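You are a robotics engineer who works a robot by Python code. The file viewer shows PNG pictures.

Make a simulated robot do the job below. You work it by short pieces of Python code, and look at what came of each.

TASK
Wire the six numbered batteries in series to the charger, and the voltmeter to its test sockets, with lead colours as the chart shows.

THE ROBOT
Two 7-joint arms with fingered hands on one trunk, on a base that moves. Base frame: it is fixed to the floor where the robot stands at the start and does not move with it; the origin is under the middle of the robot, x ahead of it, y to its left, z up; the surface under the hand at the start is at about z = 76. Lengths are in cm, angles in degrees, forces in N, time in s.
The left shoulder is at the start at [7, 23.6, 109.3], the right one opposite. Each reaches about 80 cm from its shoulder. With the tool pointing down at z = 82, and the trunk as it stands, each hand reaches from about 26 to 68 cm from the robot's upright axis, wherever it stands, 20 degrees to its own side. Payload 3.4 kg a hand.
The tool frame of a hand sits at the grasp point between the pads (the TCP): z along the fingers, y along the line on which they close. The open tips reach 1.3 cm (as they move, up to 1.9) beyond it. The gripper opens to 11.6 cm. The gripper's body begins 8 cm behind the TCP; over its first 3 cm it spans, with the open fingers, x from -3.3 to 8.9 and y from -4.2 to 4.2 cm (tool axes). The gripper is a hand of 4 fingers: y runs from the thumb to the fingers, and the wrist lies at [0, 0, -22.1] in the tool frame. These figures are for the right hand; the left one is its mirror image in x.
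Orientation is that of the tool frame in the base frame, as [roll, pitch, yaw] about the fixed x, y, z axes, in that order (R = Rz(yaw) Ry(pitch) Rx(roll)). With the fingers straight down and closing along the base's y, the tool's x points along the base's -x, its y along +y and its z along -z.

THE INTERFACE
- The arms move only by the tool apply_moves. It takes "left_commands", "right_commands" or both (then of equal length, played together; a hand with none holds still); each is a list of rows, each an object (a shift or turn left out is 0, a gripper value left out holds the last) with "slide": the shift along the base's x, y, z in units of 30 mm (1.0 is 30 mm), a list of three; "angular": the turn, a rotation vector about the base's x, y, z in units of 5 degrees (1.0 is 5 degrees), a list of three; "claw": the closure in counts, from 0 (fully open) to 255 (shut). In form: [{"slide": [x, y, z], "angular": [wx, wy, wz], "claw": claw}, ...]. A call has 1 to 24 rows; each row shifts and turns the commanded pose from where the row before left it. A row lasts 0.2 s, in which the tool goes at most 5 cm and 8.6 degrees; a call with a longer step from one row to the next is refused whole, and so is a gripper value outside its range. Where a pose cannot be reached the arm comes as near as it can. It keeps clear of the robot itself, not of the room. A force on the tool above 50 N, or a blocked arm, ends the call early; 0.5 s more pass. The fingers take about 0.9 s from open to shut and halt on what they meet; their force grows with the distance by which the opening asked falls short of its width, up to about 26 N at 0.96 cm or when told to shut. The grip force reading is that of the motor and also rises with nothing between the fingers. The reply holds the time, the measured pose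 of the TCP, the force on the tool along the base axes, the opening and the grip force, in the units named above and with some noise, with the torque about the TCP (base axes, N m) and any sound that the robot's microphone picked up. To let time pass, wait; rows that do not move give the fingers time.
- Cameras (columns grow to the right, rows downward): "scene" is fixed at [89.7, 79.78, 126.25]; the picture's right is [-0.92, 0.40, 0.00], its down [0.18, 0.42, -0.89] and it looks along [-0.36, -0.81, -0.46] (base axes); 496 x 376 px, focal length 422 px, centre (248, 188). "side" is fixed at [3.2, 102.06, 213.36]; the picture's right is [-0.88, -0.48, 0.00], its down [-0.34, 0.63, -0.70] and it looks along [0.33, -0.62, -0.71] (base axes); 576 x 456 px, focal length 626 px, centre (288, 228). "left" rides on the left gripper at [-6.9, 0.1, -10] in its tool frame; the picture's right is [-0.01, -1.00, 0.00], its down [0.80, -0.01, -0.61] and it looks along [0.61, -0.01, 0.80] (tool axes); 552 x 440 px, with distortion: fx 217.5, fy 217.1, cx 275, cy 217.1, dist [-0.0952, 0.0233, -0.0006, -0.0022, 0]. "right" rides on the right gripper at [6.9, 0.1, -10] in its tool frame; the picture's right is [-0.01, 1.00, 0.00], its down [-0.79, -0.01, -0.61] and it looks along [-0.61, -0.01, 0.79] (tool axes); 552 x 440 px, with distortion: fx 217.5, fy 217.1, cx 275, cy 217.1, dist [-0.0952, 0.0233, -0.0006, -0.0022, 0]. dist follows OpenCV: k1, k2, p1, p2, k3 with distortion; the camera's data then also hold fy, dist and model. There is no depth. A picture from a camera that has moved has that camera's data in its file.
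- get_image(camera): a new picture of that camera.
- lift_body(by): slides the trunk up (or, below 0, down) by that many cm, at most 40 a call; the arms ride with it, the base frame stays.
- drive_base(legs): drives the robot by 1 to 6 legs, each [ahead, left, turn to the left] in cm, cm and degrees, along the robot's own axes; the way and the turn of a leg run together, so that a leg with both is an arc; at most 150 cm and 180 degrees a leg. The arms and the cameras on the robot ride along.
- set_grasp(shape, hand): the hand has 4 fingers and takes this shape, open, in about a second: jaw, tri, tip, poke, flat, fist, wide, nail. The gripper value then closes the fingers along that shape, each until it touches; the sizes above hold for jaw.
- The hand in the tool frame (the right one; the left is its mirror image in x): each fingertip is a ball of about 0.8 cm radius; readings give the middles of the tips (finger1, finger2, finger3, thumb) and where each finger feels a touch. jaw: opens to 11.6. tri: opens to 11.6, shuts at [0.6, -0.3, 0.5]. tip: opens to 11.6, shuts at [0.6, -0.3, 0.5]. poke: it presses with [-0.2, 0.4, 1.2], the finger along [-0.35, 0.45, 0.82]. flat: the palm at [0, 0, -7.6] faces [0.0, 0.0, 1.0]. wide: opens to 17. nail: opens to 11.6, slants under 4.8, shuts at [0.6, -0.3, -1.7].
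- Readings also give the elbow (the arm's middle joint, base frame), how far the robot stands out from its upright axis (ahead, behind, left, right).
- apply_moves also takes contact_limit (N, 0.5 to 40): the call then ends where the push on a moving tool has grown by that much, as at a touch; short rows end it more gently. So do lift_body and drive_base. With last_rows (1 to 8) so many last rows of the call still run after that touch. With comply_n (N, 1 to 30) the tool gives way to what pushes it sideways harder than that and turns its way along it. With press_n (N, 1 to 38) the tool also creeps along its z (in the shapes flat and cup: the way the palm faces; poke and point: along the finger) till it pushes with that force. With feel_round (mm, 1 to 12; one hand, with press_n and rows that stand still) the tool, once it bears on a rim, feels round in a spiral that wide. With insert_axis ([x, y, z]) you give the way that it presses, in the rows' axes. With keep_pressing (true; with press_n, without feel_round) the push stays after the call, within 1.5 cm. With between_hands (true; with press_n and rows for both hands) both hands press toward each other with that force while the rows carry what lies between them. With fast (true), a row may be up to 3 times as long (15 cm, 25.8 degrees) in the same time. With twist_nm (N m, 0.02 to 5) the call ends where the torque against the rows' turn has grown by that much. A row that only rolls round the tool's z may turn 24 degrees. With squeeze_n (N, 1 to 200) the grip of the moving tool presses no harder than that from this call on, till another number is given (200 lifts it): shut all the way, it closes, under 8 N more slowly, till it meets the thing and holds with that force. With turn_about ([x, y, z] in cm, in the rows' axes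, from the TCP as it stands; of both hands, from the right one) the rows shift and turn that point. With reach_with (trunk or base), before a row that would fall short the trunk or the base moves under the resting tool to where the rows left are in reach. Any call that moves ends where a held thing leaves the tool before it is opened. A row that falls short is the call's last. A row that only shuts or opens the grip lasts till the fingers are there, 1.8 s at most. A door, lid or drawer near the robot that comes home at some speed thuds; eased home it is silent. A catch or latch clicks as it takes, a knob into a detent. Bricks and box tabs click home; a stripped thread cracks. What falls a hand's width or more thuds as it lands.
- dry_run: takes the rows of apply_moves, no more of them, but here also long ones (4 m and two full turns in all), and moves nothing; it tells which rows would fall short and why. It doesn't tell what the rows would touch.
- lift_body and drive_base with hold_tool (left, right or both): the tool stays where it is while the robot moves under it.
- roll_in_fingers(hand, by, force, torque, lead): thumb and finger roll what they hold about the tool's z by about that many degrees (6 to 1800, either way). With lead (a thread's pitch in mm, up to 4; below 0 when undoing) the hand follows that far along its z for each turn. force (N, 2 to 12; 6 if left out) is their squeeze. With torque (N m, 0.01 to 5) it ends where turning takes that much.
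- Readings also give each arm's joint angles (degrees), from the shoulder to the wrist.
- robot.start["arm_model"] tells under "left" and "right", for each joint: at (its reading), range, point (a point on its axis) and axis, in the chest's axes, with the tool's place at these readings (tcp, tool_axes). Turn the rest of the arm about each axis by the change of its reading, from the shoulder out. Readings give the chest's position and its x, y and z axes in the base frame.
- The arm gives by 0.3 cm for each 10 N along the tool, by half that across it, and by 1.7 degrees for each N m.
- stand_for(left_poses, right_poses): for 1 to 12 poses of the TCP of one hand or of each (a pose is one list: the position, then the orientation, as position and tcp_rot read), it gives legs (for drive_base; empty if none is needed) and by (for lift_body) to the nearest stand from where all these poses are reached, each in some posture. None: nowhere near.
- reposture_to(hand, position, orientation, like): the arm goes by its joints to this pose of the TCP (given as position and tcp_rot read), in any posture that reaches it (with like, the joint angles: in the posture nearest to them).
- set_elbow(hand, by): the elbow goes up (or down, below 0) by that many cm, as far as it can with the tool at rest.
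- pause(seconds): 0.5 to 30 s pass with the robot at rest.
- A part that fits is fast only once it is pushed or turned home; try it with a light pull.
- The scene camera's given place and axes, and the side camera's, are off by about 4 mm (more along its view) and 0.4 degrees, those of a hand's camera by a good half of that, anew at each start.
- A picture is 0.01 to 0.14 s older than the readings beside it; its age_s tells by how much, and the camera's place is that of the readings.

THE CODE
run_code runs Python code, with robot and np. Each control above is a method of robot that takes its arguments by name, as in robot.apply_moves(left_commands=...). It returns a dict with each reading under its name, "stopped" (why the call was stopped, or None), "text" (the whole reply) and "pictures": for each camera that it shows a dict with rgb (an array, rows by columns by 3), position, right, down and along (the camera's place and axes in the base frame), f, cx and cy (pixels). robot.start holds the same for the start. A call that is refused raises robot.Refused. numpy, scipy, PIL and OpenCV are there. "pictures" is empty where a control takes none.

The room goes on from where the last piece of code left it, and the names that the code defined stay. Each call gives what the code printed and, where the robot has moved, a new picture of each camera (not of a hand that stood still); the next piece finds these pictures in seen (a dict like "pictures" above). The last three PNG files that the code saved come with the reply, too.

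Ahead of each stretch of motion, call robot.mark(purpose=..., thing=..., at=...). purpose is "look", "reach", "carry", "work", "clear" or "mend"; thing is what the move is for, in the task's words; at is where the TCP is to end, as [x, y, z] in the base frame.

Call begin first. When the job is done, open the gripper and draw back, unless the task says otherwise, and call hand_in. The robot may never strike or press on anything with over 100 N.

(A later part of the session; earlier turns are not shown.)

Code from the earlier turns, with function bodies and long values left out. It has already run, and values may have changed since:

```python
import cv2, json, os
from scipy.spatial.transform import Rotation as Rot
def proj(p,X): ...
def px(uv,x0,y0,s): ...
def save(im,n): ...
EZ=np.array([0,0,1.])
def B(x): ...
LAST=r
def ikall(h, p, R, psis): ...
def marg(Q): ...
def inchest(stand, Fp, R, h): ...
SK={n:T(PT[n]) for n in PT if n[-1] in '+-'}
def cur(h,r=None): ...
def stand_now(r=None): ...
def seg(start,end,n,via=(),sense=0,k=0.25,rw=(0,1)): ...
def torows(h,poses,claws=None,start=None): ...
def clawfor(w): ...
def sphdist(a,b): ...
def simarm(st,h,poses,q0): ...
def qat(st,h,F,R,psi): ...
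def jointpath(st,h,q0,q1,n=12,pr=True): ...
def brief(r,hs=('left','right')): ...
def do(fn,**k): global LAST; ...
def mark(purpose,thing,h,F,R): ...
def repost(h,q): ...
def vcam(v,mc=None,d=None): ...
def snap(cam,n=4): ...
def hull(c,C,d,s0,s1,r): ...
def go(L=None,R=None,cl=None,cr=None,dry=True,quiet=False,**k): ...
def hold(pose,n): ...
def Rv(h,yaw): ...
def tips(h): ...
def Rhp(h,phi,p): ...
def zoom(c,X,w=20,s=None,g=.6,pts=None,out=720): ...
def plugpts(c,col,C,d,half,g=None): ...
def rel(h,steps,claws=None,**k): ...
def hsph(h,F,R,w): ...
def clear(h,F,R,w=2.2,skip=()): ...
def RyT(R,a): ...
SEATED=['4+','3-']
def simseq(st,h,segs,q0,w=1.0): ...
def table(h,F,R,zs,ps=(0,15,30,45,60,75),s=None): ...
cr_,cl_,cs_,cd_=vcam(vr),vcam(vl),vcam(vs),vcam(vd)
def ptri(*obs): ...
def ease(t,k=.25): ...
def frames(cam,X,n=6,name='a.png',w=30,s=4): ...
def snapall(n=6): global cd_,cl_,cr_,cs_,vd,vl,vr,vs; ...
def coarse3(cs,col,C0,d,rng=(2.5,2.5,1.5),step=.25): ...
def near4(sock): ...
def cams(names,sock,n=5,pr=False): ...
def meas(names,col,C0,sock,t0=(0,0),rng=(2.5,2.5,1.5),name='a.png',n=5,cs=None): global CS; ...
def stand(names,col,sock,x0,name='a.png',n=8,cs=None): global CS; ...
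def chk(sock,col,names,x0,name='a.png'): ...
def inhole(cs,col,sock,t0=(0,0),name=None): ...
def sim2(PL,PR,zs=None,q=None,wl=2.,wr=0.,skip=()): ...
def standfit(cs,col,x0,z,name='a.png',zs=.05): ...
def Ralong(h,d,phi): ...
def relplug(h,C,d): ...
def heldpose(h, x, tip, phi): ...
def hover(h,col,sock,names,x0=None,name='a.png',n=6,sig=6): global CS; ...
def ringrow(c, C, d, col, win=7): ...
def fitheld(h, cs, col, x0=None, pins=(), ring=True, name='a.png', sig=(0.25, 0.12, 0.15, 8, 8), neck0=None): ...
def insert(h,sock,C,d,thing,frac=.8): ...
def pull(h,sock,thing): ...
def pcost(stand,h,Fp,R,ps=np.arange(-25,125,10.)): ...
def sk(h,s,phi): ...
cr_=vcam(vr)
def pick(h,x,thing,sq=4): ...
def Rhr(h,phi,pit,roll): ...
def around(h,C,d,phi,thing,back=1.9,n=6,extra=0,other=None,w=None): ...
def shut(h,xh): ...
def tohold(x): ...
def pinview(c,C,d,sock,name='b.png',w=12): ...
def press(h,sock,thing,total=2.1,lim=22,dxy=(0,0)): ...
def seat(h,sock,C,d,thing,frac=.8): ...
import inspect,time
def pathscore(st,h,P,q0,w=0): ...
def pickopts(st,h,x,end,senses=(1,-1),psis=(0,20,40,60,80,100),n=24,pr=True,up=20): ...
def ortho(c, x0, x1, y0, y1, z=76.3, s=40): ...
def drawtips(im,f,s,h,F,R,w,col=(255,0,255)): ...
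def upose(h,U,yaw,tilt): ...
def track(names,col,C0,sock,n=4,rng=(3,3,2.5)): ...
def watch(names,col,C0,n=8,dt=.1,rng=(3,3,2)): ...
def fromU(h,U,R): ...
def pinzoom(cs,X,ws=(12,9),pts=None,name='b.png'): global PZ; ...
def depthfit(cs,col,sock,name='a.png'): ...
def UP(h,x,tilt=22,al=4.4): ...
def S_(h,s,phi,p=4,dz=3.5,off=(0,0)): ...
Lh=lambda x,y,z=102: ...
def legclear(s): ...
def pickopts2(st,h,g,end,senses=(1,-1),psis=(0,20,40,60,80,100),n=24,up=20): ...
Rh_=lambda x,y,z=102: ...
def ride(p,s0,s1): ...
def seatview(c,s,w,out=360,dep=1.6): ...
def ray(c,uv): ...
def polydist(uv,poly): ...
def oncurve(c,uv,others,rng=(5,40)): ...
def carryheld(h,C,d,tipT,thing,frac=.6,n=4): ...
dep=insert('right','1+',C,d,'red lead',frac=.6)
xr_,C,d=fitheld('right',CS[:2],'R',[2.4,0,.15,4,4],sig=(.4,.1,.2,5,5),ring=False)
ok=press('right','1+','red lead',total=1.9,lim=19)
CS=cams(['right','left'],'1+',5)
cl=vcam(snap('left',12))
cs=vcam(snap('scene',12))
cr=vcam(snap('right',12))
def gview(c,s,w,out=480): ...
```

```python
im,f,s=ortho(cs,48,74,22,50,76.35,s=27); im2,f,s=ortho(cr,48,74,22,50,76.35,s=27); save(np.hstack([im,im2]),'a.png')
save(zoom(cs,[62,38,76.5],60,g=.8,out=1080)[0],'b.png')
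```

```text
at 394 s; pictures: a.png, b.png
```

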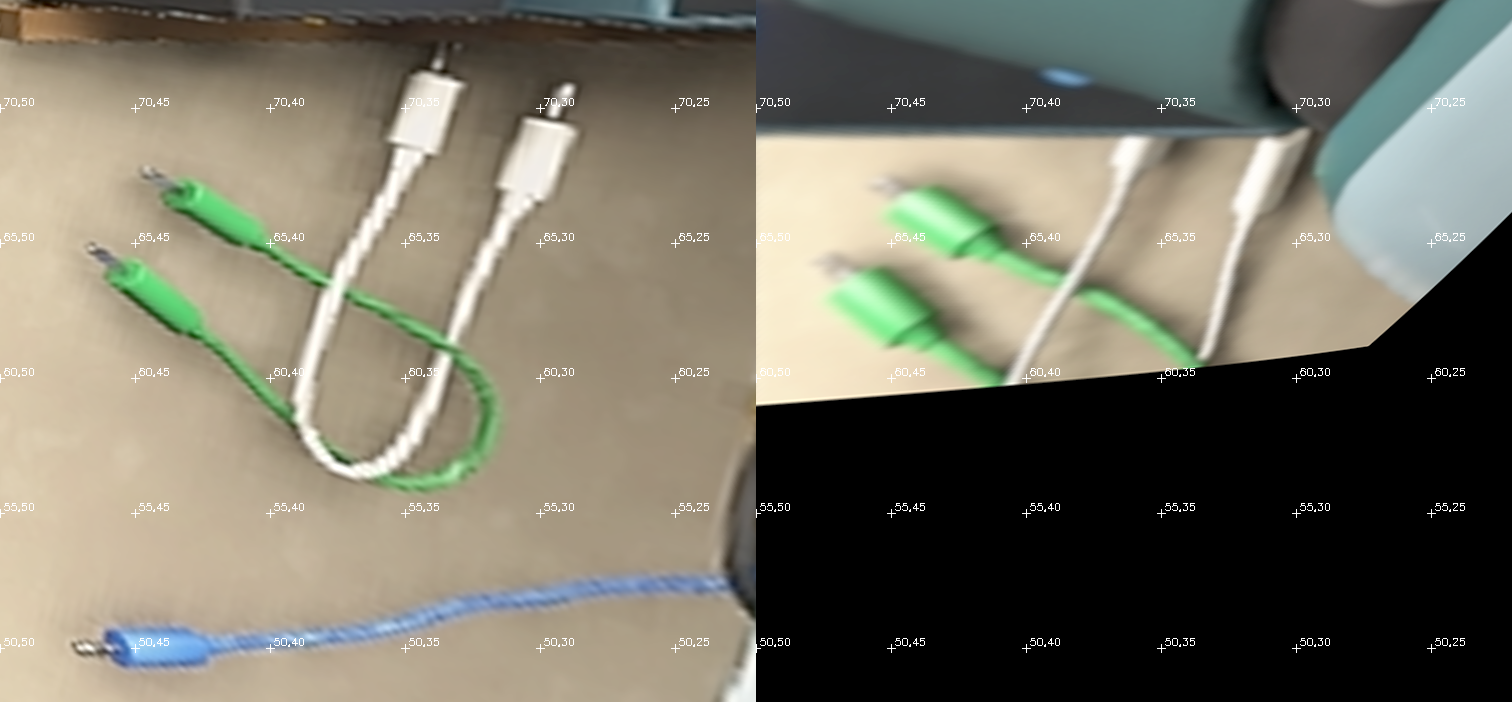

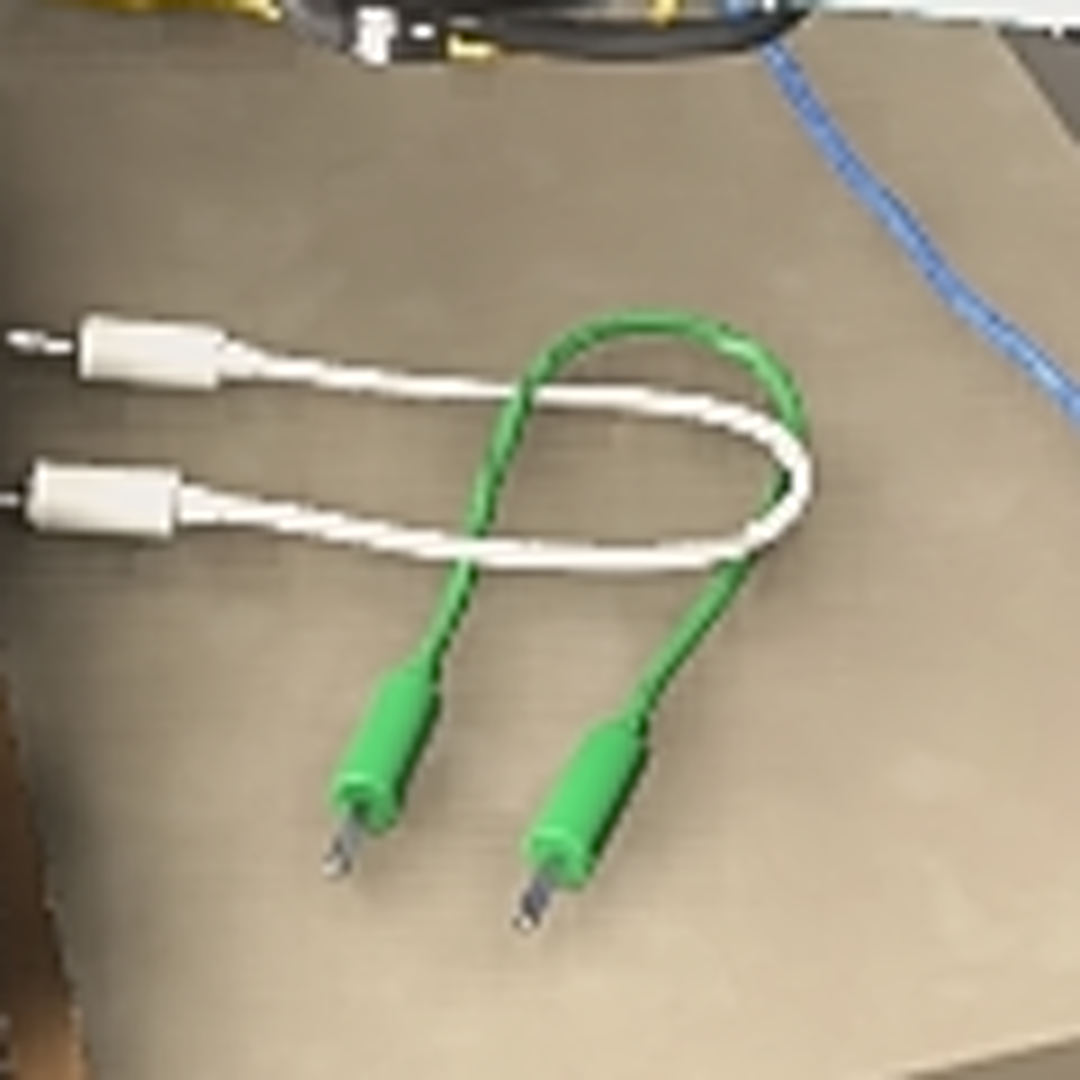

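```python
st=stand_now(); h='left'
Fg=np.array([67.3,35.4,77.]); Rg=Rv(h,-27); pg=(Fg+[0,0,5.5],Rg)
F,R=cur(h); q0=LAST[h+'_joint angles']
for s in(1,-1):
    P=seg((F,R),pg,22,via=[np.array([66,36,94.])],k=.1,sense=s); print('sense',s,'turn',int(sum(np.degrees(np.linalg.norm(Rot.from_matrix(a[1].T@b[1]).as_rotvec())) for a,b in zip(P,P[1:]))))
    simseq(st,h,[('to pre',P)],q0,w=2.2)
hp=(np.array([77.5,40.3,103.]),Rhr(h,-52,22,-10))
pickopts2(st,h,(Fg,Rg),hp,psis=(20,50,70,90,110))
for ps in(60,90):
    q1=qat(st,h,*pg,ps); print(np.round(q1)); sp=jointpath(st,h,q0,q1)
for ph in(-20,-35,-50):
    print('V+',ph,clear(h,SK['V+']+[0,0,3.5],Rhp(h,ph,5),0)); table(h,SK['V+']+[0,0,3.5],Rhp(h,ph,5),st[3],ps=(0,20,40,60,80),s=st)
for ph in(5,15,25):
    print('T+',ph,clear('right',SK['T+']+[0,0,3.5],Rhp('right',ph,4),0)); table('right',SK['T+']+[0,0,3.5],Rhp('right',ph,4),st[3],ps=(0,20,40,60,80),s=st)
```

```text
sense 1 turn 166
   to pre q [ 54  26 -75  88  58 -87 -72] psi 33..76 m 27 j 7 arm {} hand {'V': 3.0}
sense -1 turn 222
   to pre q [  80   25 -108   88  -99   68  116] psi -23..108 m -3 j 162 arm {} hand {'charger': 1.8, 'V': 2.8}
   sense 1 turn 222 psi 50 b 0 [  34   15  -52   80 -145   91   94] m0 18 m 18 j 12 ca 14.6 -> [  41   39  -37   95  -89   47 -139] 51.0
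   sense 1 turn 222 psi 70 b 0 [  46   22  -71   80 -130   83  103] m0 31 m 31 j 13 ca 14.7 -> [  49   45  -49   95  -80   40 -140] 62.0
   sense 1 turn 222 psi 90 b 0 [  60   24  -91   80 -115   73  110] m0 42 m 29 j 13 ca 15.1 -> [  57   49  -61   95  -72   34 -143] 71.0
   sense 1 turn 222 psi 110 b 0 [  75   21 -112   80 -101   61  114] m0 35 m 25 j 13 ca 15.5 -> [  65   51  -72   95  -64   29 -146] 78.0
   sense -1 turn 163 psi 20 b 1 [  21    0  -28   80    9  -98 -102] m0 16 m 5 j 7 ca 14.4 -> [ 32 -17  18  95  40 -94  19] -25.0
   sense -1 turn 163 psi 50 b 1 [ 34  15 -52  80  35 -91 -86] m0 23 m 14 j 6 ca 14.6 -> [ 30  -9  10  95  48 -89  25] -14.0
   sense -1 turn 163 psi 70 b 1 [ 46  22 -71  80  50 -83 -77] m0 31 m 31 j 6 ca 14.7 -> [ 30  13  -8  95  67 -72  36] 15.0
   sense -1 turn 163 psi 90 b 1 [ 60  24 -91  80  65 -73 -70] m0 42 m 34 j 7 ca 15.1 -> [ 50  46 -51  95 100 -39  40] 63.0
   sense -1 turn 163 psi 110 b 1 [  75   21 -112   80   79  -61  -66] m0 35 m 34 j 7 ca 15.5 -> [ 71  52 -80  95 123 -26  30] 83.0
[ 42.  21. -59.  88.  46. -95. -78.]
   [76 30 93] el [36 52 97] charger 6.4
   [75 29 92] el [36 52 98] charger 5.1
   [74 28 91] el [37 52 98] charger 3.7
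   [73 28 90] el [37 52 98] charger 2.7
   [72 28 88] el [38 52 99] charger 2.2
   [72 28 87] el [38 53 99] charger 1.7
   [71 28 86] el [ 39  53 100] charger 1.7
   [70 29 85] el [ 39  53 100] charger 2.2
   [70 30 84] el [ 39  53 100] charger 2.7
   [69 31 84] el [ 40  53 101] charger 3.8
   [68 32 83] el [ 40  53 101] charger 3.9
   [68 34 83] el [ 40  54 101] charger 3.4
   [67 36 83] el [ 41  54 102] V 3.2
[ 65.  27. -89.  88.  68. -79. -67.]
   [76 30 93] el [36 52 97] charger 6.4
   [75 28 93] el [37 52 98] charger 5.9
   [74 26 92] el [38 53 99] charger 5.2
   [74 25 92] el [ 39  53 100] charger 4.5
   [73 25 91] el [ 40  53 101] charger 3.8
   [72 25 90] el [ 41  54 102] charger 3.4
   [71 25 88] el [ 41  54 103] charger 3.2
   [70 26 87] el [ 42  55 104] charger 3.1
   [69 27 86] el [ 43  55 105] charger 3.5
   [69 28 85] el [ 43  56 106] charger 4.1
   [68 30 84] el [ 44  56 107] charger 3.8
   [68 33 83] el [ 44  57 109] charger 3.4
   [67 36 83] el [ 44  57 110] V 3.2
V+ -20 {'charger': 0.8, 'V': 1.4}
   psi   0 sc   19 q [ 18  -1  -1  70  84 -32   4] el [35 44 95]
   psi  20 sc   15 q [ 20  11 -17  70 101 -21   3] el [34 49 96]
   psi  40 sc    6 q [ 25  21 -35  70 136 -11 -16] el [35 53 98]
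   psi  60 sc    5 q [  35   30  -55   70 -147  -10  -77] el [ 36  57 101]
   psi  80 sc   14 q [  48   35  -78   70 -105  -19 -102] el [ 39  59 105]
V+ -35 {'charger': 1.5, 'V': 1.4}
   psi   0 sc   24 q [ 27   2   2  57  90 -51  -4] el [38 47 97]
   psi  20 sc   35 q [ 28  12 -16  57 109 -42  -6] el [37 50 98]
   psi  40 sc   28 q [ 32  21 -34  57 133 -34 -14] el [ 38  54 100]
   psi  60 sc    0 q [ 40  28 -55  57 163 -29 -28] el [ 39  57 102]
   psi  80 sc    1 q [  51   32  -78   57 -163  -29  -47] el [ 40  59 105]
V+ -50 {'charger': 2.7, 'V': 1.9}
   psi   0 sc    8 q [ 44   5   2  29  94 -68 -17] el [ 44  50 103]
   psi  20 sc    8 q [ 45  10 -18  29 114 -64 -18] el [ 43  51 103]
   psi  40 sc    8 q [ 47  15 -37  29 135 -60 -21] el [ 43  52 104]
   psi  60 sc    7 q [ 51  19 -58  29 157 -57 -25] el [ 44  53 105]
   psi  80 sc  -14 q [ 56  20 -79  29 179 -56 -31] el [ 44  54 106]
T+ 5 {'charger': 1.2, 'O+': 2.4}
   psi   0 sc   -8 q [  19  -25  -22   57 -104  -39 -177] el [42 11 98]
   psi  20 sc   -5 q [  25  -16  -38   57  -85  -48 -178] el [45  8 98]
   psi  40 sc   -3 q [  32   -9  -53   57  -69  -57 -175] el [48  6 99]
   psi  60 sc    1 q [  41   -4  -70   57  -53  -65 -170] el [ 52   5 101]
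   psi  80 sc    8 q [  51   -2  -86   57  -38  -71 -164] el [ 54   5 103]
T+ 15 {'charger': 1.2, 'O+': 1.7}
   psi   0 sc  -20 q [ 15 -21 -22  66 -98 -26 177] el [41  9 97]
   psi  20 sc  -20 q [ 21 -11 -36  66 -81 -36 177] el [45  6 96]
   psi  40 sc   -6 q [  29   -2  -52   66  -67  -46 -179] el [48  3 97]
   psi  60 sc    0 q [  39    3  -69   66  -54  -55 -172] el [ 52   2 100]
   psi  80 sc    7 q [  50    6  -86   66  -41  -62 -164] el [ 55   1 103]
T+ 25 {'charger': 1.2, 'O+': 1.3}
   psi   0 sc  -20 q [ 13 -17 -20  71 -84 -12 164] el [41  7 96]
   psi  20 sc  -20 q [ 19  -6 -34  71 -74 -23 170] el [44  3 96]
   psi  40 sc  -20 q [ 27   3 -50  71 -65 -33 179] el [48  0 97]
   psi  60 sc    0 q [  37    9  -67   71  -55  -43 -172] el [52 -1 99]
   psi  80 sc    9 q [  49   12  -85   71  -45  -51 -163] el [ 56  -2 103]
at 394 s; pictures: none, as the robot has not moved
```

```python
h='left'; th='white lead'; F,R=cur(h)
PL=seg((F,R),pg,23,via=[np.array([66,35,94.])],k=.12,sense=1)
Fr,Rr=cur('right'); pR=(np.array([75.5,13.5,92.5]),Rhp('right',32,8))
PR=[(Fr-[0,0,.2],Rr)]*2+seg((Fr-[0,0,.2],Rr),pR,11,via=[Fr-6*Rr[:,2]+[0,0,1]],k=.5)
sim2(PL,PR,wl=1.6,wr=2.2,skip=('1+',)); print([clear('right',*p,2.2).get('1+') for p in PR]); assert sim2.worst>.3
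mark('reach',th,h,*pg); go(L=PL,R=PR,cl=clawfor(1.6),cr=clawfor(2.2))
snapall(5); im,f,s=ortho(cl_,54,74,26,47,76.5,s=42); drawtips(im,f,s,h,Fg,Rg,1.6); save(im,'a.png')
```

```text
left [ 56  26 -77  88  59 -86 -71] psi 78 m 28 j 6 arm {} hand {}
   right [-18  -6   1 120  44 -30  42] psi -6 m 17 j 7 arm {} hand {'boxes': 2.1, 'chart': 2.3, '2-': 1.1}
   between 9.6 (row 0)
[0.6, 0.6, 0.6, 0.8, 1.4, 2.4, None, None, None, None, None, None, None]
t 399.0 stopped: None stand [ 22.75  17.57  13.28 120.44]
  left F [67.3  35.4  82.49] z [ 0. -0. -1.] w 1.64 g 0.1 f [1.   0.05 0.8 ] q [ 54  26 -75  88  58 -87 -71] el [ 42.7  56.4 105.8]
  right F [75.66 13.65 92.65] z [ 0.84  0.53 -0.13] w 2.26 g 0.1 f [-0.82 -0.62 -0.1 ] q [-18  -4  -1 120  42 -28  45] el [28.7 -3.4 93.6]
at 399 s; pictures: scene, right, left, side, a.png
```

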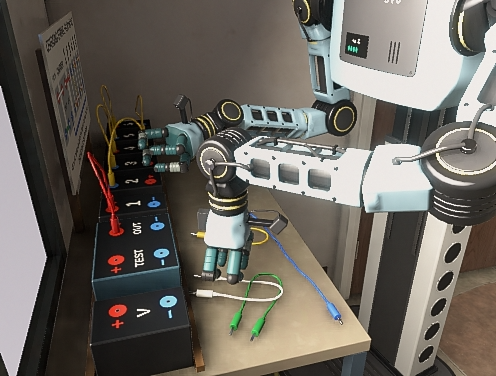

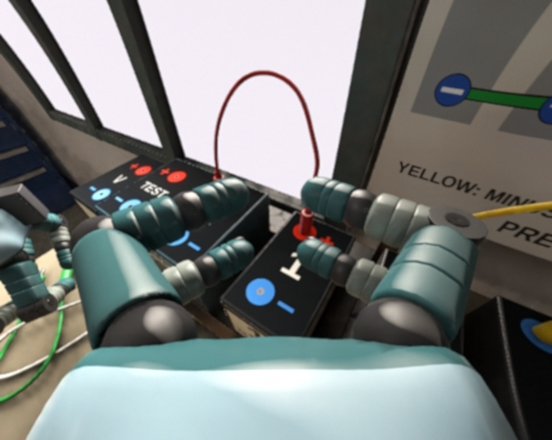

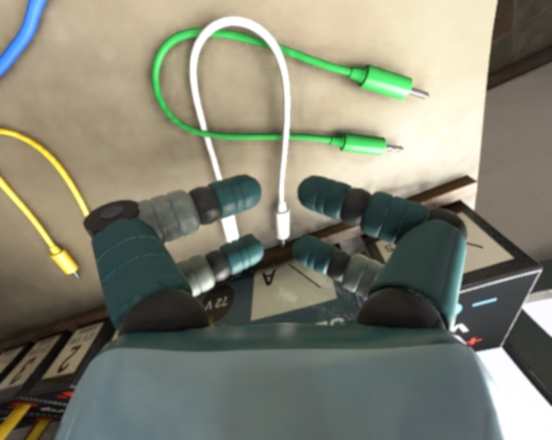

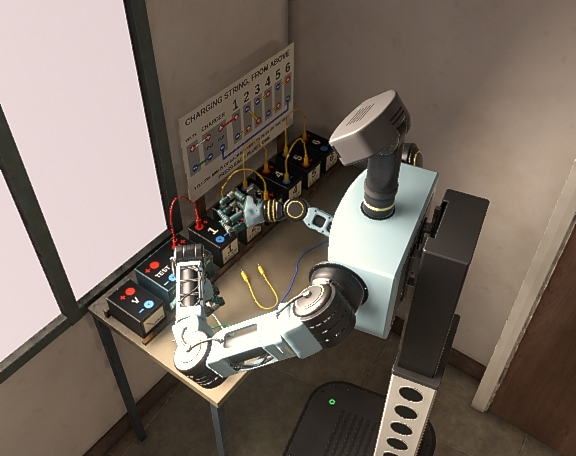

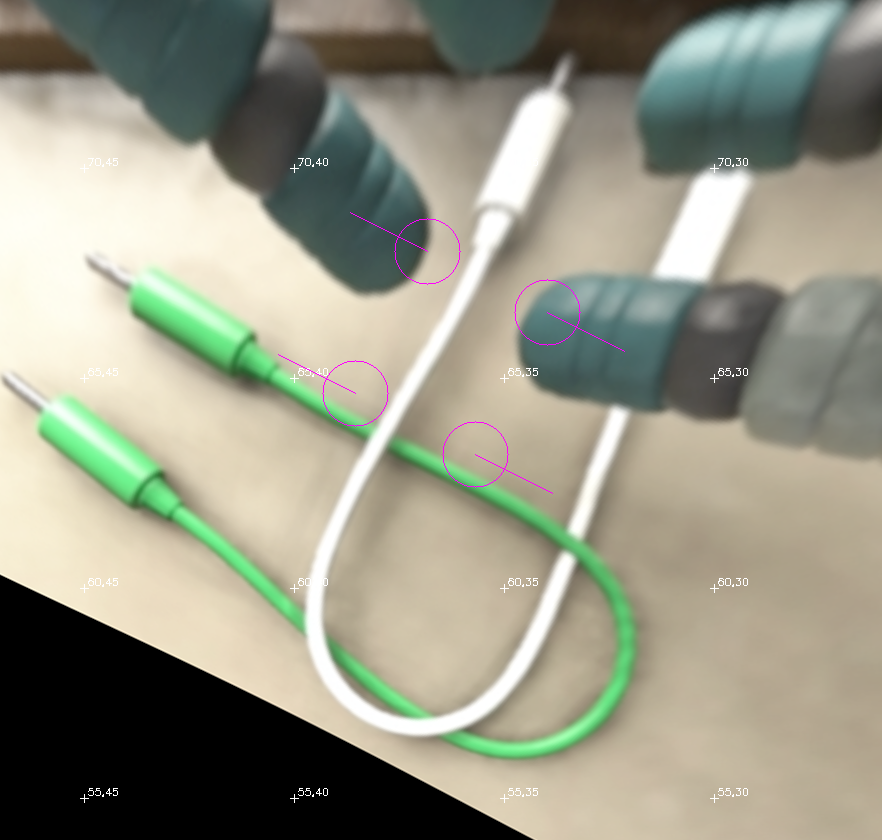

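```python
h='left'; Fg=np.array([67.8,35.58,77.08]); Rg=Rv(h,-28)
P=seg(cur(h),(Fg,Rg),6,via=[Fg+[0,0,3],Fg+[0,0,1.5]],k=.4); sim2(P,[cur('right')],wl=1.6,wr=2.2)
mark('reach',th,h,Fg,Rg); go(L=P)
c=vcam(snap(h,4)); im,f,s=ortho(c,58,73,29,44,76.4,s=45); drawtips(im,f,s,h,*cur(h),1.6); save(im,'a.png')
```

```text
left [ 51  22 -77  78  55 -80 -77] psi 76 m 28 j 2 arm {} hand {'V': 2.4, 'table': 0.2, 'charger': 2.8, 'rail': 2.0}
   right [-17  -3  -1 119  42 -28  45] psi -3 m 19 j 1 arm {} hand {}
   between 13.6 (row 5)
t 400.5 stopped: None stand [ 22.75  17.57  13.28 120.44]
  left F [67.83 35.6  77.14] z [-0.01  0.   -1.  ] w 1.64 g 0.1 f [-0.03 -0.51 -0.4 ] q [ 51  22 -77  79  55 -80 -76] el [ 42.3  54.6 104.2]
at 401 s; pictures: scene, left, side, a.png
```

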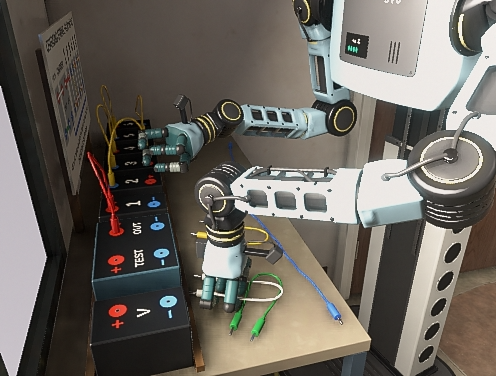

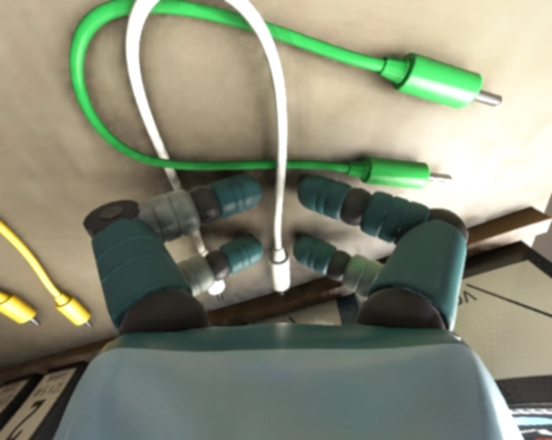

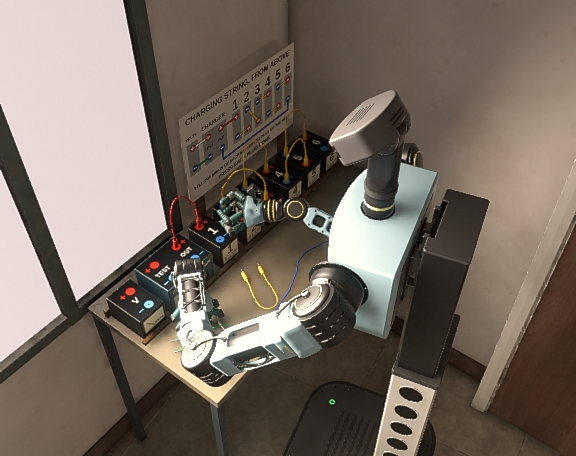

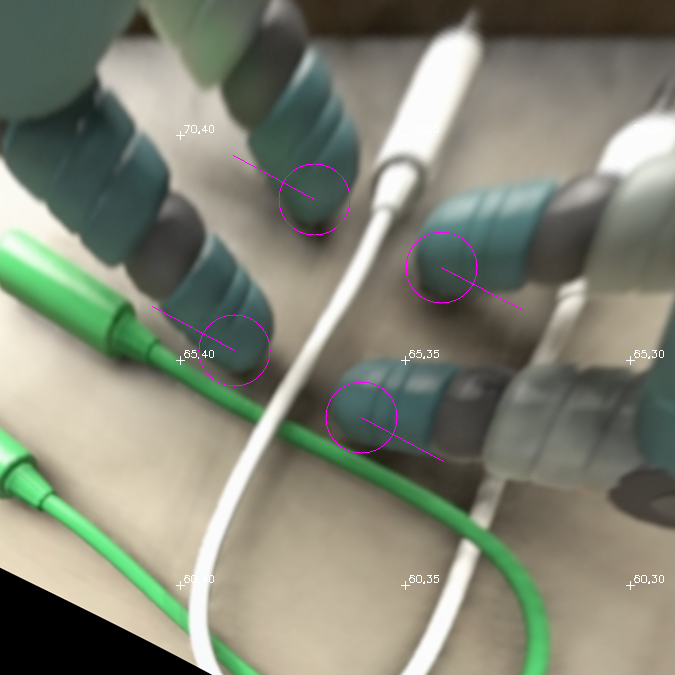

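```python
def grab(h,th,lift=((0,0,.5),(0,0,.9),(0,0,1.3),(0,0,1.3),(0,0,1.))):
    r=do('apply_moves',**{h+'_commands':[{},{},{'claw':255},{'claw':255},{},{}]},press_n=4.,squeeze_n=200); brief(r,[h]); tips(h)
    F,R=cur(h); mark('carry',th,h,F+np.sum(lift,0),R); rel(h,[list(x) for x in lift]); tips(h)
grab('left',th,((0,0,.5),(0,0,.9),(-.3,0,1.3),(-.4,0,1.3),(-.3,0,1.)))
```

```text
t 403.0 stopped: None stand [ 22.72  17.62  13.27 120.45]
  left F [67.92 35.65 76.93] z [-0.01  0.   -1.  ] w 0.01 g 26.5 f [ 0.22 -0.16  2.98] q [ 51  22 -77  78  55 -80 -76] el [ 42.3  54.4 104.2]
    left_touch : [None, [1.88, 0.29, -1.64], [1.93, -0.32, -1.64], [-1.65, -0.17, -1.24]]
   tips [[-1.83, 0.69, -1.81], [1.88, 0.75, -1.81], [1.91, -0.81, -1.81], [-1.91, -0.76, -1.77]] touch [None, [1.88, 0.29, -1.64], [1.93, -0.32, -1.64], [-1.65, -0.17, -1.24]]
t 404.6 stopped: None stand [ 22.88  17.53  13.28 120.47]
  left F [66.76 35.84 81.86] z [-0.01  0.   -1.  ] w 0.01 g 11.4 f [-0.07  0.49 -0.5 ] q [ 53  27 -74  89  57 -87 -72] el [ 42.2  56.4 105.4]
    left_touch : [None, [1.94, 0.34, -1.63], [1.96, -0.3, -1.66], None]
   tips [[-1.96, 0.77, -1.8], [1.88, 0.75, -1.81], [1.91, -0.89, -1.83], [-1.86, -0.72, -1.68]] touch [None, [1.94, 0.34, -1.63], [1.96, -0.3, -1.66], None]
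at 405 s; pictures: scene, left, side
```

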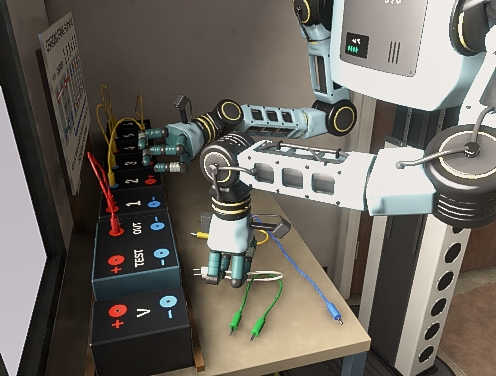

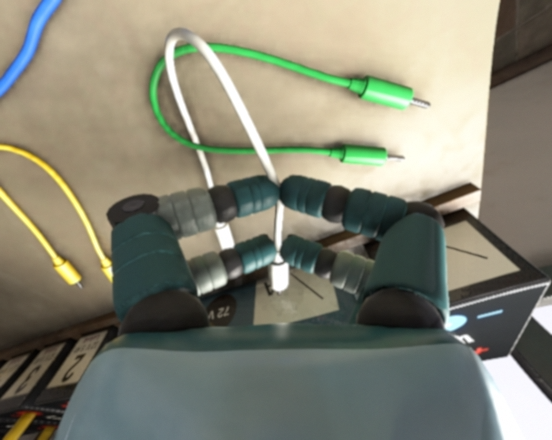

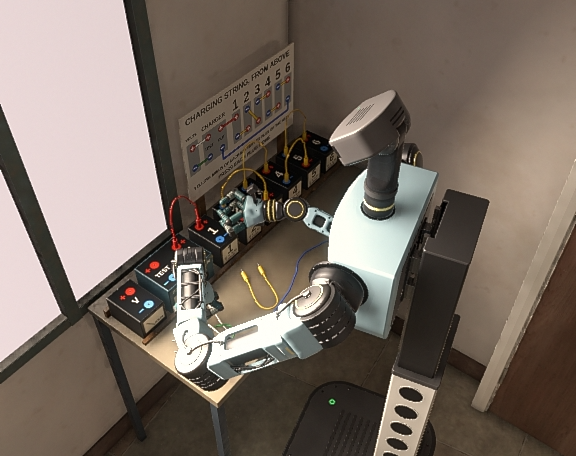

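```python
h='left'; F,R=cur(h)
p1=(np.array([65,38,101.]),Rhr(h,-68,32,-6))
P=seg((F,R),p1,20,via=[np.array([60,35,93.]),np.array([60,36,101.])],k=.1,sense=-1)
print('turn',int(sum(np.degrees(np.linalg.norm(Rot.from_matrix(a[1].T@b[1]).as_rotvec())) for a,b in zip([(F,R)]+P,P))))
sim2(P,[cur('right')],wl=0,wr=2.2); assert sim2.worst>1
mark('carry',th,h,*p1); go(L=P); tips(h)
snapall(3); save(np.hstack([zoom(cs_,[63,36,86],90,g=.8)[0],zoom(cd_,[62,36,82],72,g=.8)[0]]),'c.png')
```

```text
turn 148
   left [ 29  49 -31 115  95 -61  42] psi 55 m 19 j 8 arm {} hand {}
   right [-17  -3  -1 119  42 -28  45] psi -3 m 19 j 0 arm {} hand {}
   between 13.5 (row 4)
t 409.1 stopped: None stand [ 22.76  17.73  13.28 120.4 ]
  left F [ 65.06  37.94 100.83] z [ 0.37 -0.76 -0.53] w 0.01 g 11.5 f [-0.29 -0.75 -0.1 ] q [ 26  45 -26 115  91 -65  44] el [ 30.8  62.5 103. ]
    left_touch : [None, [1.93, 0.37, -1.63], [1.93, -0.29, -1.56], None]
   tips [[-1.96, 0.64, -1.8], [1.89, 0.83, -1.71], [1.91, -0.72, -1.8], [-1.94, -0.65, -1.76]] touch [None, [1.93, 0.37, -1.63], [1.93, -0.29, -1.56], None]
at 410 s; pictures: scene, left, side, c.png
```

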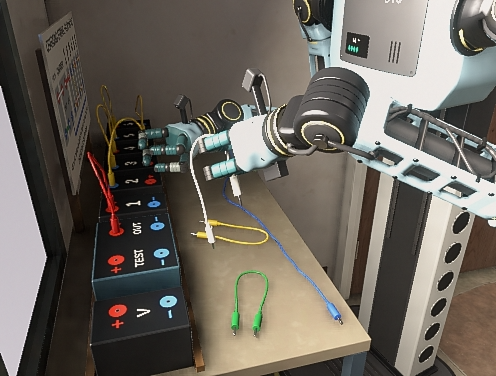

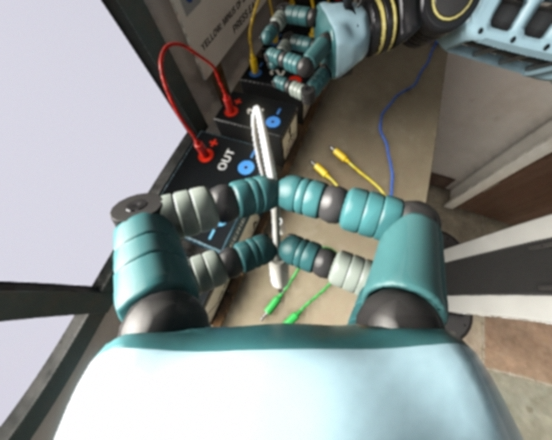

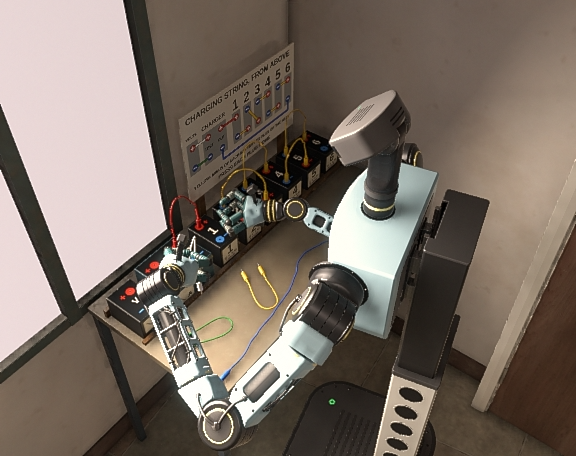

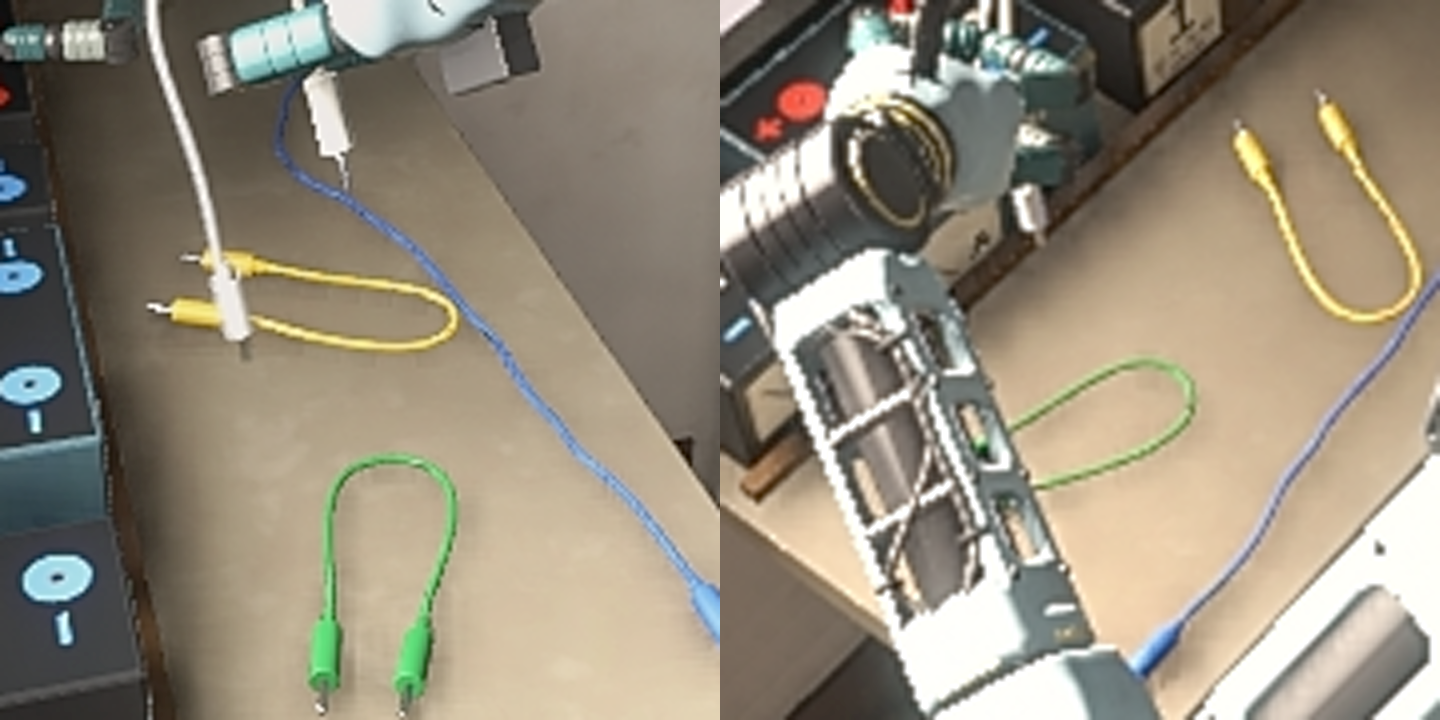

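```python
o,dv=ray(cs_,px((245,358),*zoom(cs_,[63,36,86],90)[1])); print([np.round(o+dv*(y-o[1])/dv[1],1) for y in(31,33,35)])
F,R=cur('left')
pL=(np.array([76.6,38.8,104.8]),Rhr('left',-54,24,-4)); pR=(np.array([73.8,31.3,92.8]),Rhp('right',24,8))
PL=seg((F,R),pL,14,via=[F+[2,0,5]],k=.5)
PR=hold(cur('right'),5)+seg(cur('right'),pR,13,via=[np.array([72,24,92.8])],k=.4)
qL,qR=sim2(PL,PR,wl=0,wr=2.2); assert sim2.worst>1
PL2=PL+[PL[-1]]*4
print([round(float(sphdist(hsph('right',*r,2.2),np.array([np.r_[l[0]+[3,-4.5,z],.65] for z in(-16,-14,-11,-8)]+[np.r_[l[0]+[0,0,-5.5],.4]]))),1) for l,r in zip(PL2,PR)])
print([np.round(p[0][[0,2]]).tolist() for p in PL])
g=(np.array([79.5,34,91.3]),Rhp('right',24,4)); s=(SK['T+']+[0,0,5.5],Rhp('right',14,4))
sim2([(pL[0]-[0,0,2],pL[1])],seg(pR,g,6)+seg(g,s,4),q=(qL,qR),wl=0,wr=2.2)
```

```text
[array([67. , 31. , 83.5]), array([67.4, 33. , 84.9]), array([67.7, 35. , 86.3])]
   left [ 40  31 -29  95  85 -60  48] psi 41 m 29 j 3 arm {} hand {}
   right [ -9 -17 -26 101 -50 -21 120] psi -7 m 1 j 15 arm {} hand {}
   between 6.7 (row 17)
[14.5, 14.5, 14.5, 14.4, 14.3, 14.0, 13.4, 12.6, 11.7, 10.9, 9.7, 8.5, 7.4, 6.3, 5.6, 5.1, 4.8, 4.7]
[[65.0, 101.0], [65.0, 101.0], [65.0, 102.0], [66.0, 102.0], [67.0, 103.0], [68.0, 104.0], [69.0, 104.0], [71.0, 105.0], [72.0, 105.0], [74.0, 105.0], [75.0, 105.0], [76.0, 105.0], [76.0, 105.0], [77.0, 105.0]]
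   left [ 38  31 -29  94  85 -59  45] psi 41 m 50 j 2 arm {} hand {}
   right [ 16 -19 -25  69 -88 -29 169] psi 4 m 2 j 7 arm {} hand {'O+': 1.0}
   between 3.2 (row 9)
at 410 s; pictures: none, as the robot has not moved
```

```python
Pq=seg(cur('right'),pR,9,via=[np.array([72,24,92.8])],k=.1)+seg(pR,g,4,k=.1)+seg(g,s,4,k=.1)+[(s[0]-[0,0,2.3],s[1])]
print(robot.dry_run(right_commands=torows('right',Pq,[None]*len(Pq)))['text'])
st=stand_now()
for nm,p in(('wait',pR),('grip',g),('T+',(s[0]-[0,0,2],s[1]))):
    o=ikall('right',*inchest(st,*p,'right'),np.array([0,20,40,60,80.])); print(nm)
    for i in range(5): print('   ',np.round(o[0][i,0]).astype(int),int(marg(o[0][i,0])),np.round(o[0][i,1,4:]).astype(int),int(marg(o[0][i,1])))
```

```text
right hand would fall short: row 18 (row 18: the arm would meet the robot's body; short by 2.1 cm and 0.0 degrees; another posture of the arm reaches the last pose; with reach_with the robot looks for a place from which the rows are in reach)
right fingertips at the last pose, as now bent (base frame): [[88.0, 19.7, 93.0], [87.6, 19.7, 89.2], [87.4, 23.6, 89.2], [87.7, 23.5, 93.0]]
wait
    [ -6 -12 -30 101 127  25 -52] 10 [-53 -25 128] 10
    [  3   1 -41 101 126  37 -35] 23 [-54 -37 145] 23
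    [ 15  12 -54 101 130  49 -21] 33 [-50 -49 159] 13
    [ 30  19 -70 101 136  59  -9] 27 [-44 -59 171] 1
    [ 47  23 -88 101 145  69   3] 19 [ -35  -69 -177] -4
grip
    [  6 -17 -24  82 107  17 -29] 6 [-73 -17 151] 6
    [ 13  -5 -38  82 113  29 -19] 18 [-67 -29 161] 10
    [ 23   5 -52  82 120  40  -9] 28 [-60 -40 171] 0
    [ 35  12 -68  82 129  50   1] 34 [ -51  -50 -179] -7
    [ 49  15 -86  82 138  59  11] 25 [ -42  -59 -169] 3
T+
    [ 16 -21 -22  65  81  27  -2] 2 [-99 -27 178] -5
    [ 21 -11 -37  65  98  37  -2] 11 [-82 -37 178] -5
    [ 29  -3 -52  65 113  47   2] 19 [ -67  -47 -178] -6
    [ 39   2 -69  65 126  55   8] 25 [ -54  -55 -172] 0
    [ 50   5 -86  65 139  63  16] 24 [ -41  -63 -164] 8
at 411 s; pictures: scene, side
```

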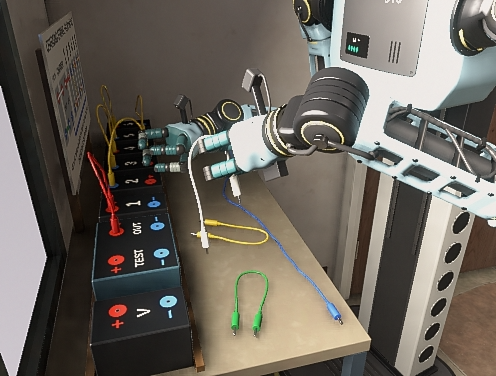

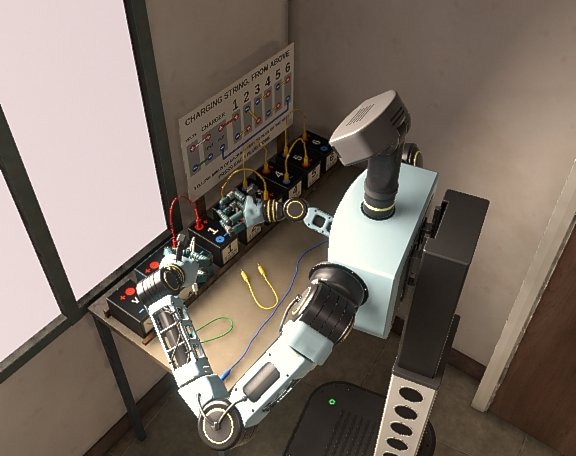

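```python
def qb(st,h,F,R,psi,b): return ikall(h,*inchest(st,np.array(F,float),R,h),np.array([psi],float))[0][0,b]
q1=qb(st,'right',*pR,48,0); print(np.round(q1))
sp=jointpath(st,'right',LAST['right_joint angles'],q1)
yl=simarm(st,'left',[pL],qL)[0]; obst=np.r_[yl['arm'],hsph('left',*pL,0),[np.r_[pL[0]+[3,-4.5,z],.65] for z in(-16,-14,-11,-8)],[np.r_[pL[0]+[0,0,-5.5],.4]]]
dm=[round(float(sphdist(s_,obst)),1) for s_ in sp]; print(dm)
red=np.array([np.r_[SK[k]+[0,0,z],.6] for k in('O+','1+','2-','3+') for z in(1,3,5,7,9,11)]); dr=[round(float(sphdist(s_,red)),1) for s_ in sp]; print(dr)
```

```text
[ 21.  15. -60. 101. 132.  53. -17.]
   [75 14 93] el [29 -3 94] boxes 6.9
   [76 17 97] el [30 -3 93] charger 9.6
   [ 76  20 100] el [32 -4 93] boxes 12.4
   [ 76  22 102] el [34 -4 93] chart 13.4
   [ 76  24 104] el [35 -4 93] table 13.4
   [ 76  26 105] el [37 -4 93] table 12.8
   [ 76  27 106] el [38 -4 93] table 12.2
   [ 75  29 105] el [40 -5 93] table 11.8
   [ 75  30 104] el [41 -5 94] table 11.6
   [ 75  31 102] el [43 -5 94] table 11.6
   [75 32 99] el [44 -5 95] charger 11.3
   [74 32 96] el [45 -6 95] charger 8.8
   [74 31 93] el [47 -6 96] charger 5.9
[17.6, 14.7, 12.4, 10.3, 8.3, 6.3, 4.8, 3.8, 2.7, 2.4, 1.9, 3.5, 4.5]
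[6.9, 6.0, 6.2, 7.3, 8.6, 8.8, 8.7, 8.2, 7.5, 6.9, 6.7, 7.3, 7.3]
at 411 s; pictures: none, as the robot has not moved
```

```python
pR=(np.array([73.0,28.3,92.8]),Rhp('right',27,8))
q1=qb(st,'right',*pR,42,0); print(np.round(q1))
sp=jointpath(st,'right',LAST['right_joint angles'],q1,pr=False)
dm=[round(float(sphdist(s_,obst)),1) for s_ in sp]; dr=[round(float(sphdist(s_,red)),1) for s_ in sp]; print(dm,dr)
assert min(dm)>3.5 and min(dr)>3
mark('carry',th,'left',*pL); go(L=PL); tips('left')
mark('reach','white lead: its loose plug','right',*pR); r=repost('right',q1); brief(r,['right'])
snapall(2); X=[79.5,34,90]
Z=[zoom(cr_,X,60,g=.7,out=600),zoom(cs_,X,50,g=.7,out=600)]; print([z[1] for z in Z]); save(np.hstack([z[0] for z in Z]),'a.png')
```

```text
[ 12.  19. -52. 108. 133.  45. -23.]
[17.6, 15.3, 13.3, 11.8, 10.1, 8.8, 7.6, 6.7, 5.9, 5.5, 5.2, 6.0, 6.7] [6.9, 6.3, 6.4, 7.3, 8.4, 9.3, 9.2, 8.7, 8.0, 7.2, 6.9, 7.4, 7.7]
t 414.5 stopped: None stand [ 22.81  17.72  13.27 120.4 ]
  left F [ 76.62  38.7  104.94] z [ 0.56 -0.73 -0.4 ] w 0.01 g 11.7 f [0.73 0.51 0.4 ] q [ 40  32 -29  95  85 -60  48] el [ 38.3  59.1 103.6]
    left_touch : [None, [1.87, 0.34, -1.58], [1.99, -0.29, -1.65], None]
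   tips [[-1.96, 0.64, -1.8], [1.89, 0.83, -1.71], [1.82, -0.86, -1.81], [-1.94, -0.65, -1.76]] touch [None, [1.87, 0.34, -1.58], [1.99, -0.29, -1.65], None]
t 416.7 stopped: None stand [ 22.88  17.69  13.28 120.51]
  right F [73.04 28.27 92.76] z [ 0.88  0.45 -0.14] w 2.24 g 0.1 f [-0.11  0.08  0.9 ] q [ 11  19 -52 109 133  45 -24] el [43.2 -8.2 94.7]
    left_touch : [None, [1.94, 0.31, -1.65], [2.0, -0.28, -1.6], None]
[(191, 136, 5), (88, 185, 6)]
at 417 s; pictures: scene, right, left, side, a.png
```

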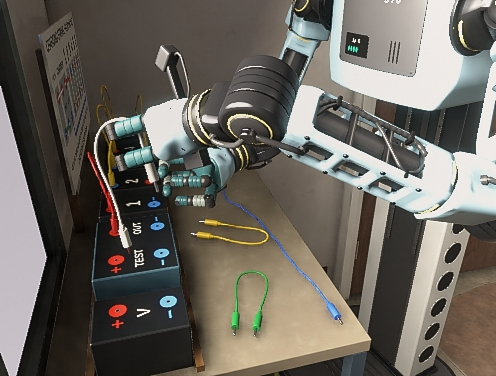

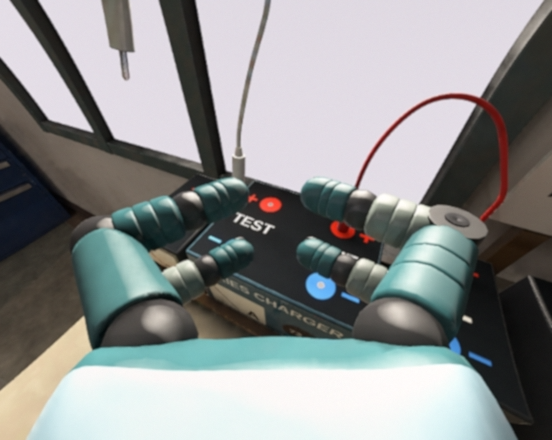

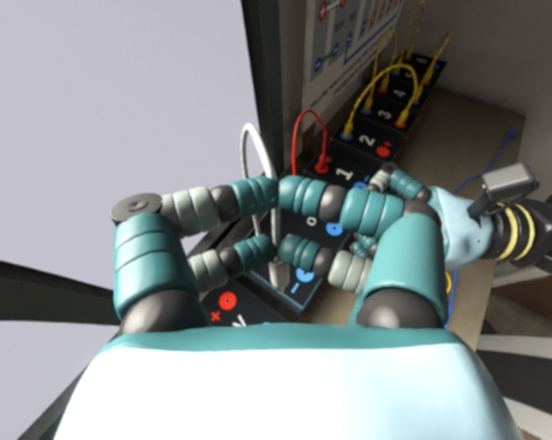

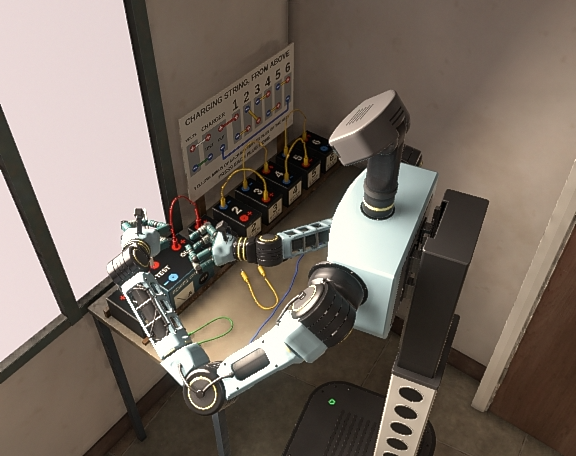

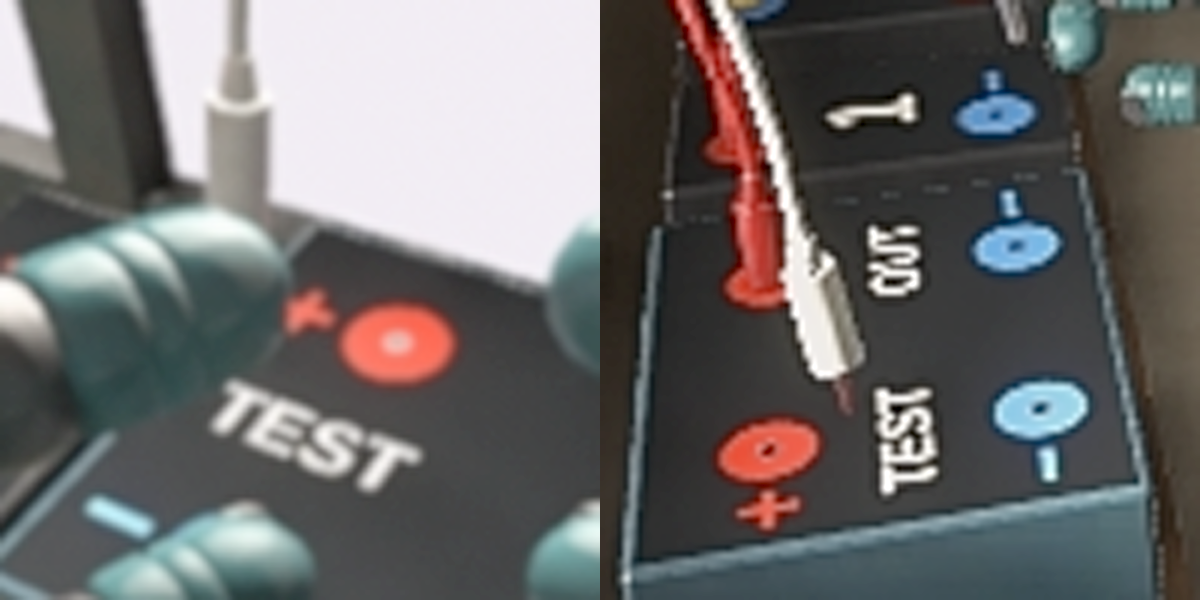

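```python
p1_,e=ptri((cr_,px((239,100),*Z[0][1])),(cs_,px((815-600,272),*Z[1][1]))); print('shoulder',p1_,e)
p2_,e=ptri((cr_,px((240,57),*Z[0][1])),(cs_,px((803-600,238),*Z[1][1]))); print('neck end',p2_,e)
o,dv=ray(cs_,px((848-600,413),*Z[1][1])); ts=np.arange(40,75,.02); X=o+ts[:,None]*dv; i=np.where(np.abs(np.linalg.norm(X-p1_,axis=1)-4.4)<.02)[0]; print(X[i][[0,-1]])
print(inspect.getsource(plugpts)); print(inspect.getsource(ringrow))
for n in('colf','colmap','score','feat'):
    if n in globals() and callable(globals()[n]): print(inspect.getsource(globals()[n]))
```

```text
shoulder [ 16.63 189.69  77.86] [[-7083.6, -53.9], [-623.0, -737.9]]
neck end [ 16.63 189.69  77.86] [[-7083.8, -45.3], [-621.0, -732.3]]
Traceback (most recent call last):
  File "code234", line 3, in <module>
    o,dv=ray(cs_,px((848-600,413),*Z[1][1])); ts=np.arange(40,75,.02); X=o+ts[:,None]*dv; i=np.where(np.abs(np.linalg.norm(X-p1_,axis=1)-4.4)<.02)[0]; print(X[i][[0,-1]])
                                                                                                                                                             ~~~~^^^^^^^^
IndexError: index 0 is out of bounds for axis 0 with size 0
at 417 s; pictures: none, as the robot has not moved
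```

```python
def rtri(*obs):
    A=np.zeros((3,3)); b=np.zeros(3); rs=[ray(c,uv) for c,uv in obs]
    for o,dv in rs: M=np.eye(3)-np.outer(dv,dv); A+=M; b+=M@o
    X=np.linalg.solve(A,b); return X,[np.round(proj(c,B(X))[0]-uv,1).tolist() for c,uv in obs]
print(px((239,100),*Z[0][1]),ray(cr_,px((239,100),*Z[0][1])),ray(cs_,px((215,272),*Z[1][1])))
p1_,e=rtri((cr_,px((239,100),*Z[0][1])),(cs_,px((815-600,272),*Z[1][1]))); print('shoulder',p1_,e)
p2_,e=rtri((cr_,px((240,57),*Z[0][1])),(cs_,px((803-600,238),*Z[1][1]))); print('neck end',p2_,e)
```

```text
[238.4 155.6] (array([ 67.07,  25.15, 102.52]), array([ 0.69,  0.54, -0.48])) (array([ 77.56,  91.41, 126.26]), array([ 0.06, -0.85, -0.52]))
shoulder [81.37 36.21 92.56] [[-0.1, 0.2], [-0.1, -0.1]]
neck end [81.49 36.09 93.44] [[0.3, -0.4], [0.2, 0.2]]
at 417 s; pictures: none, as the robot has not moved
```

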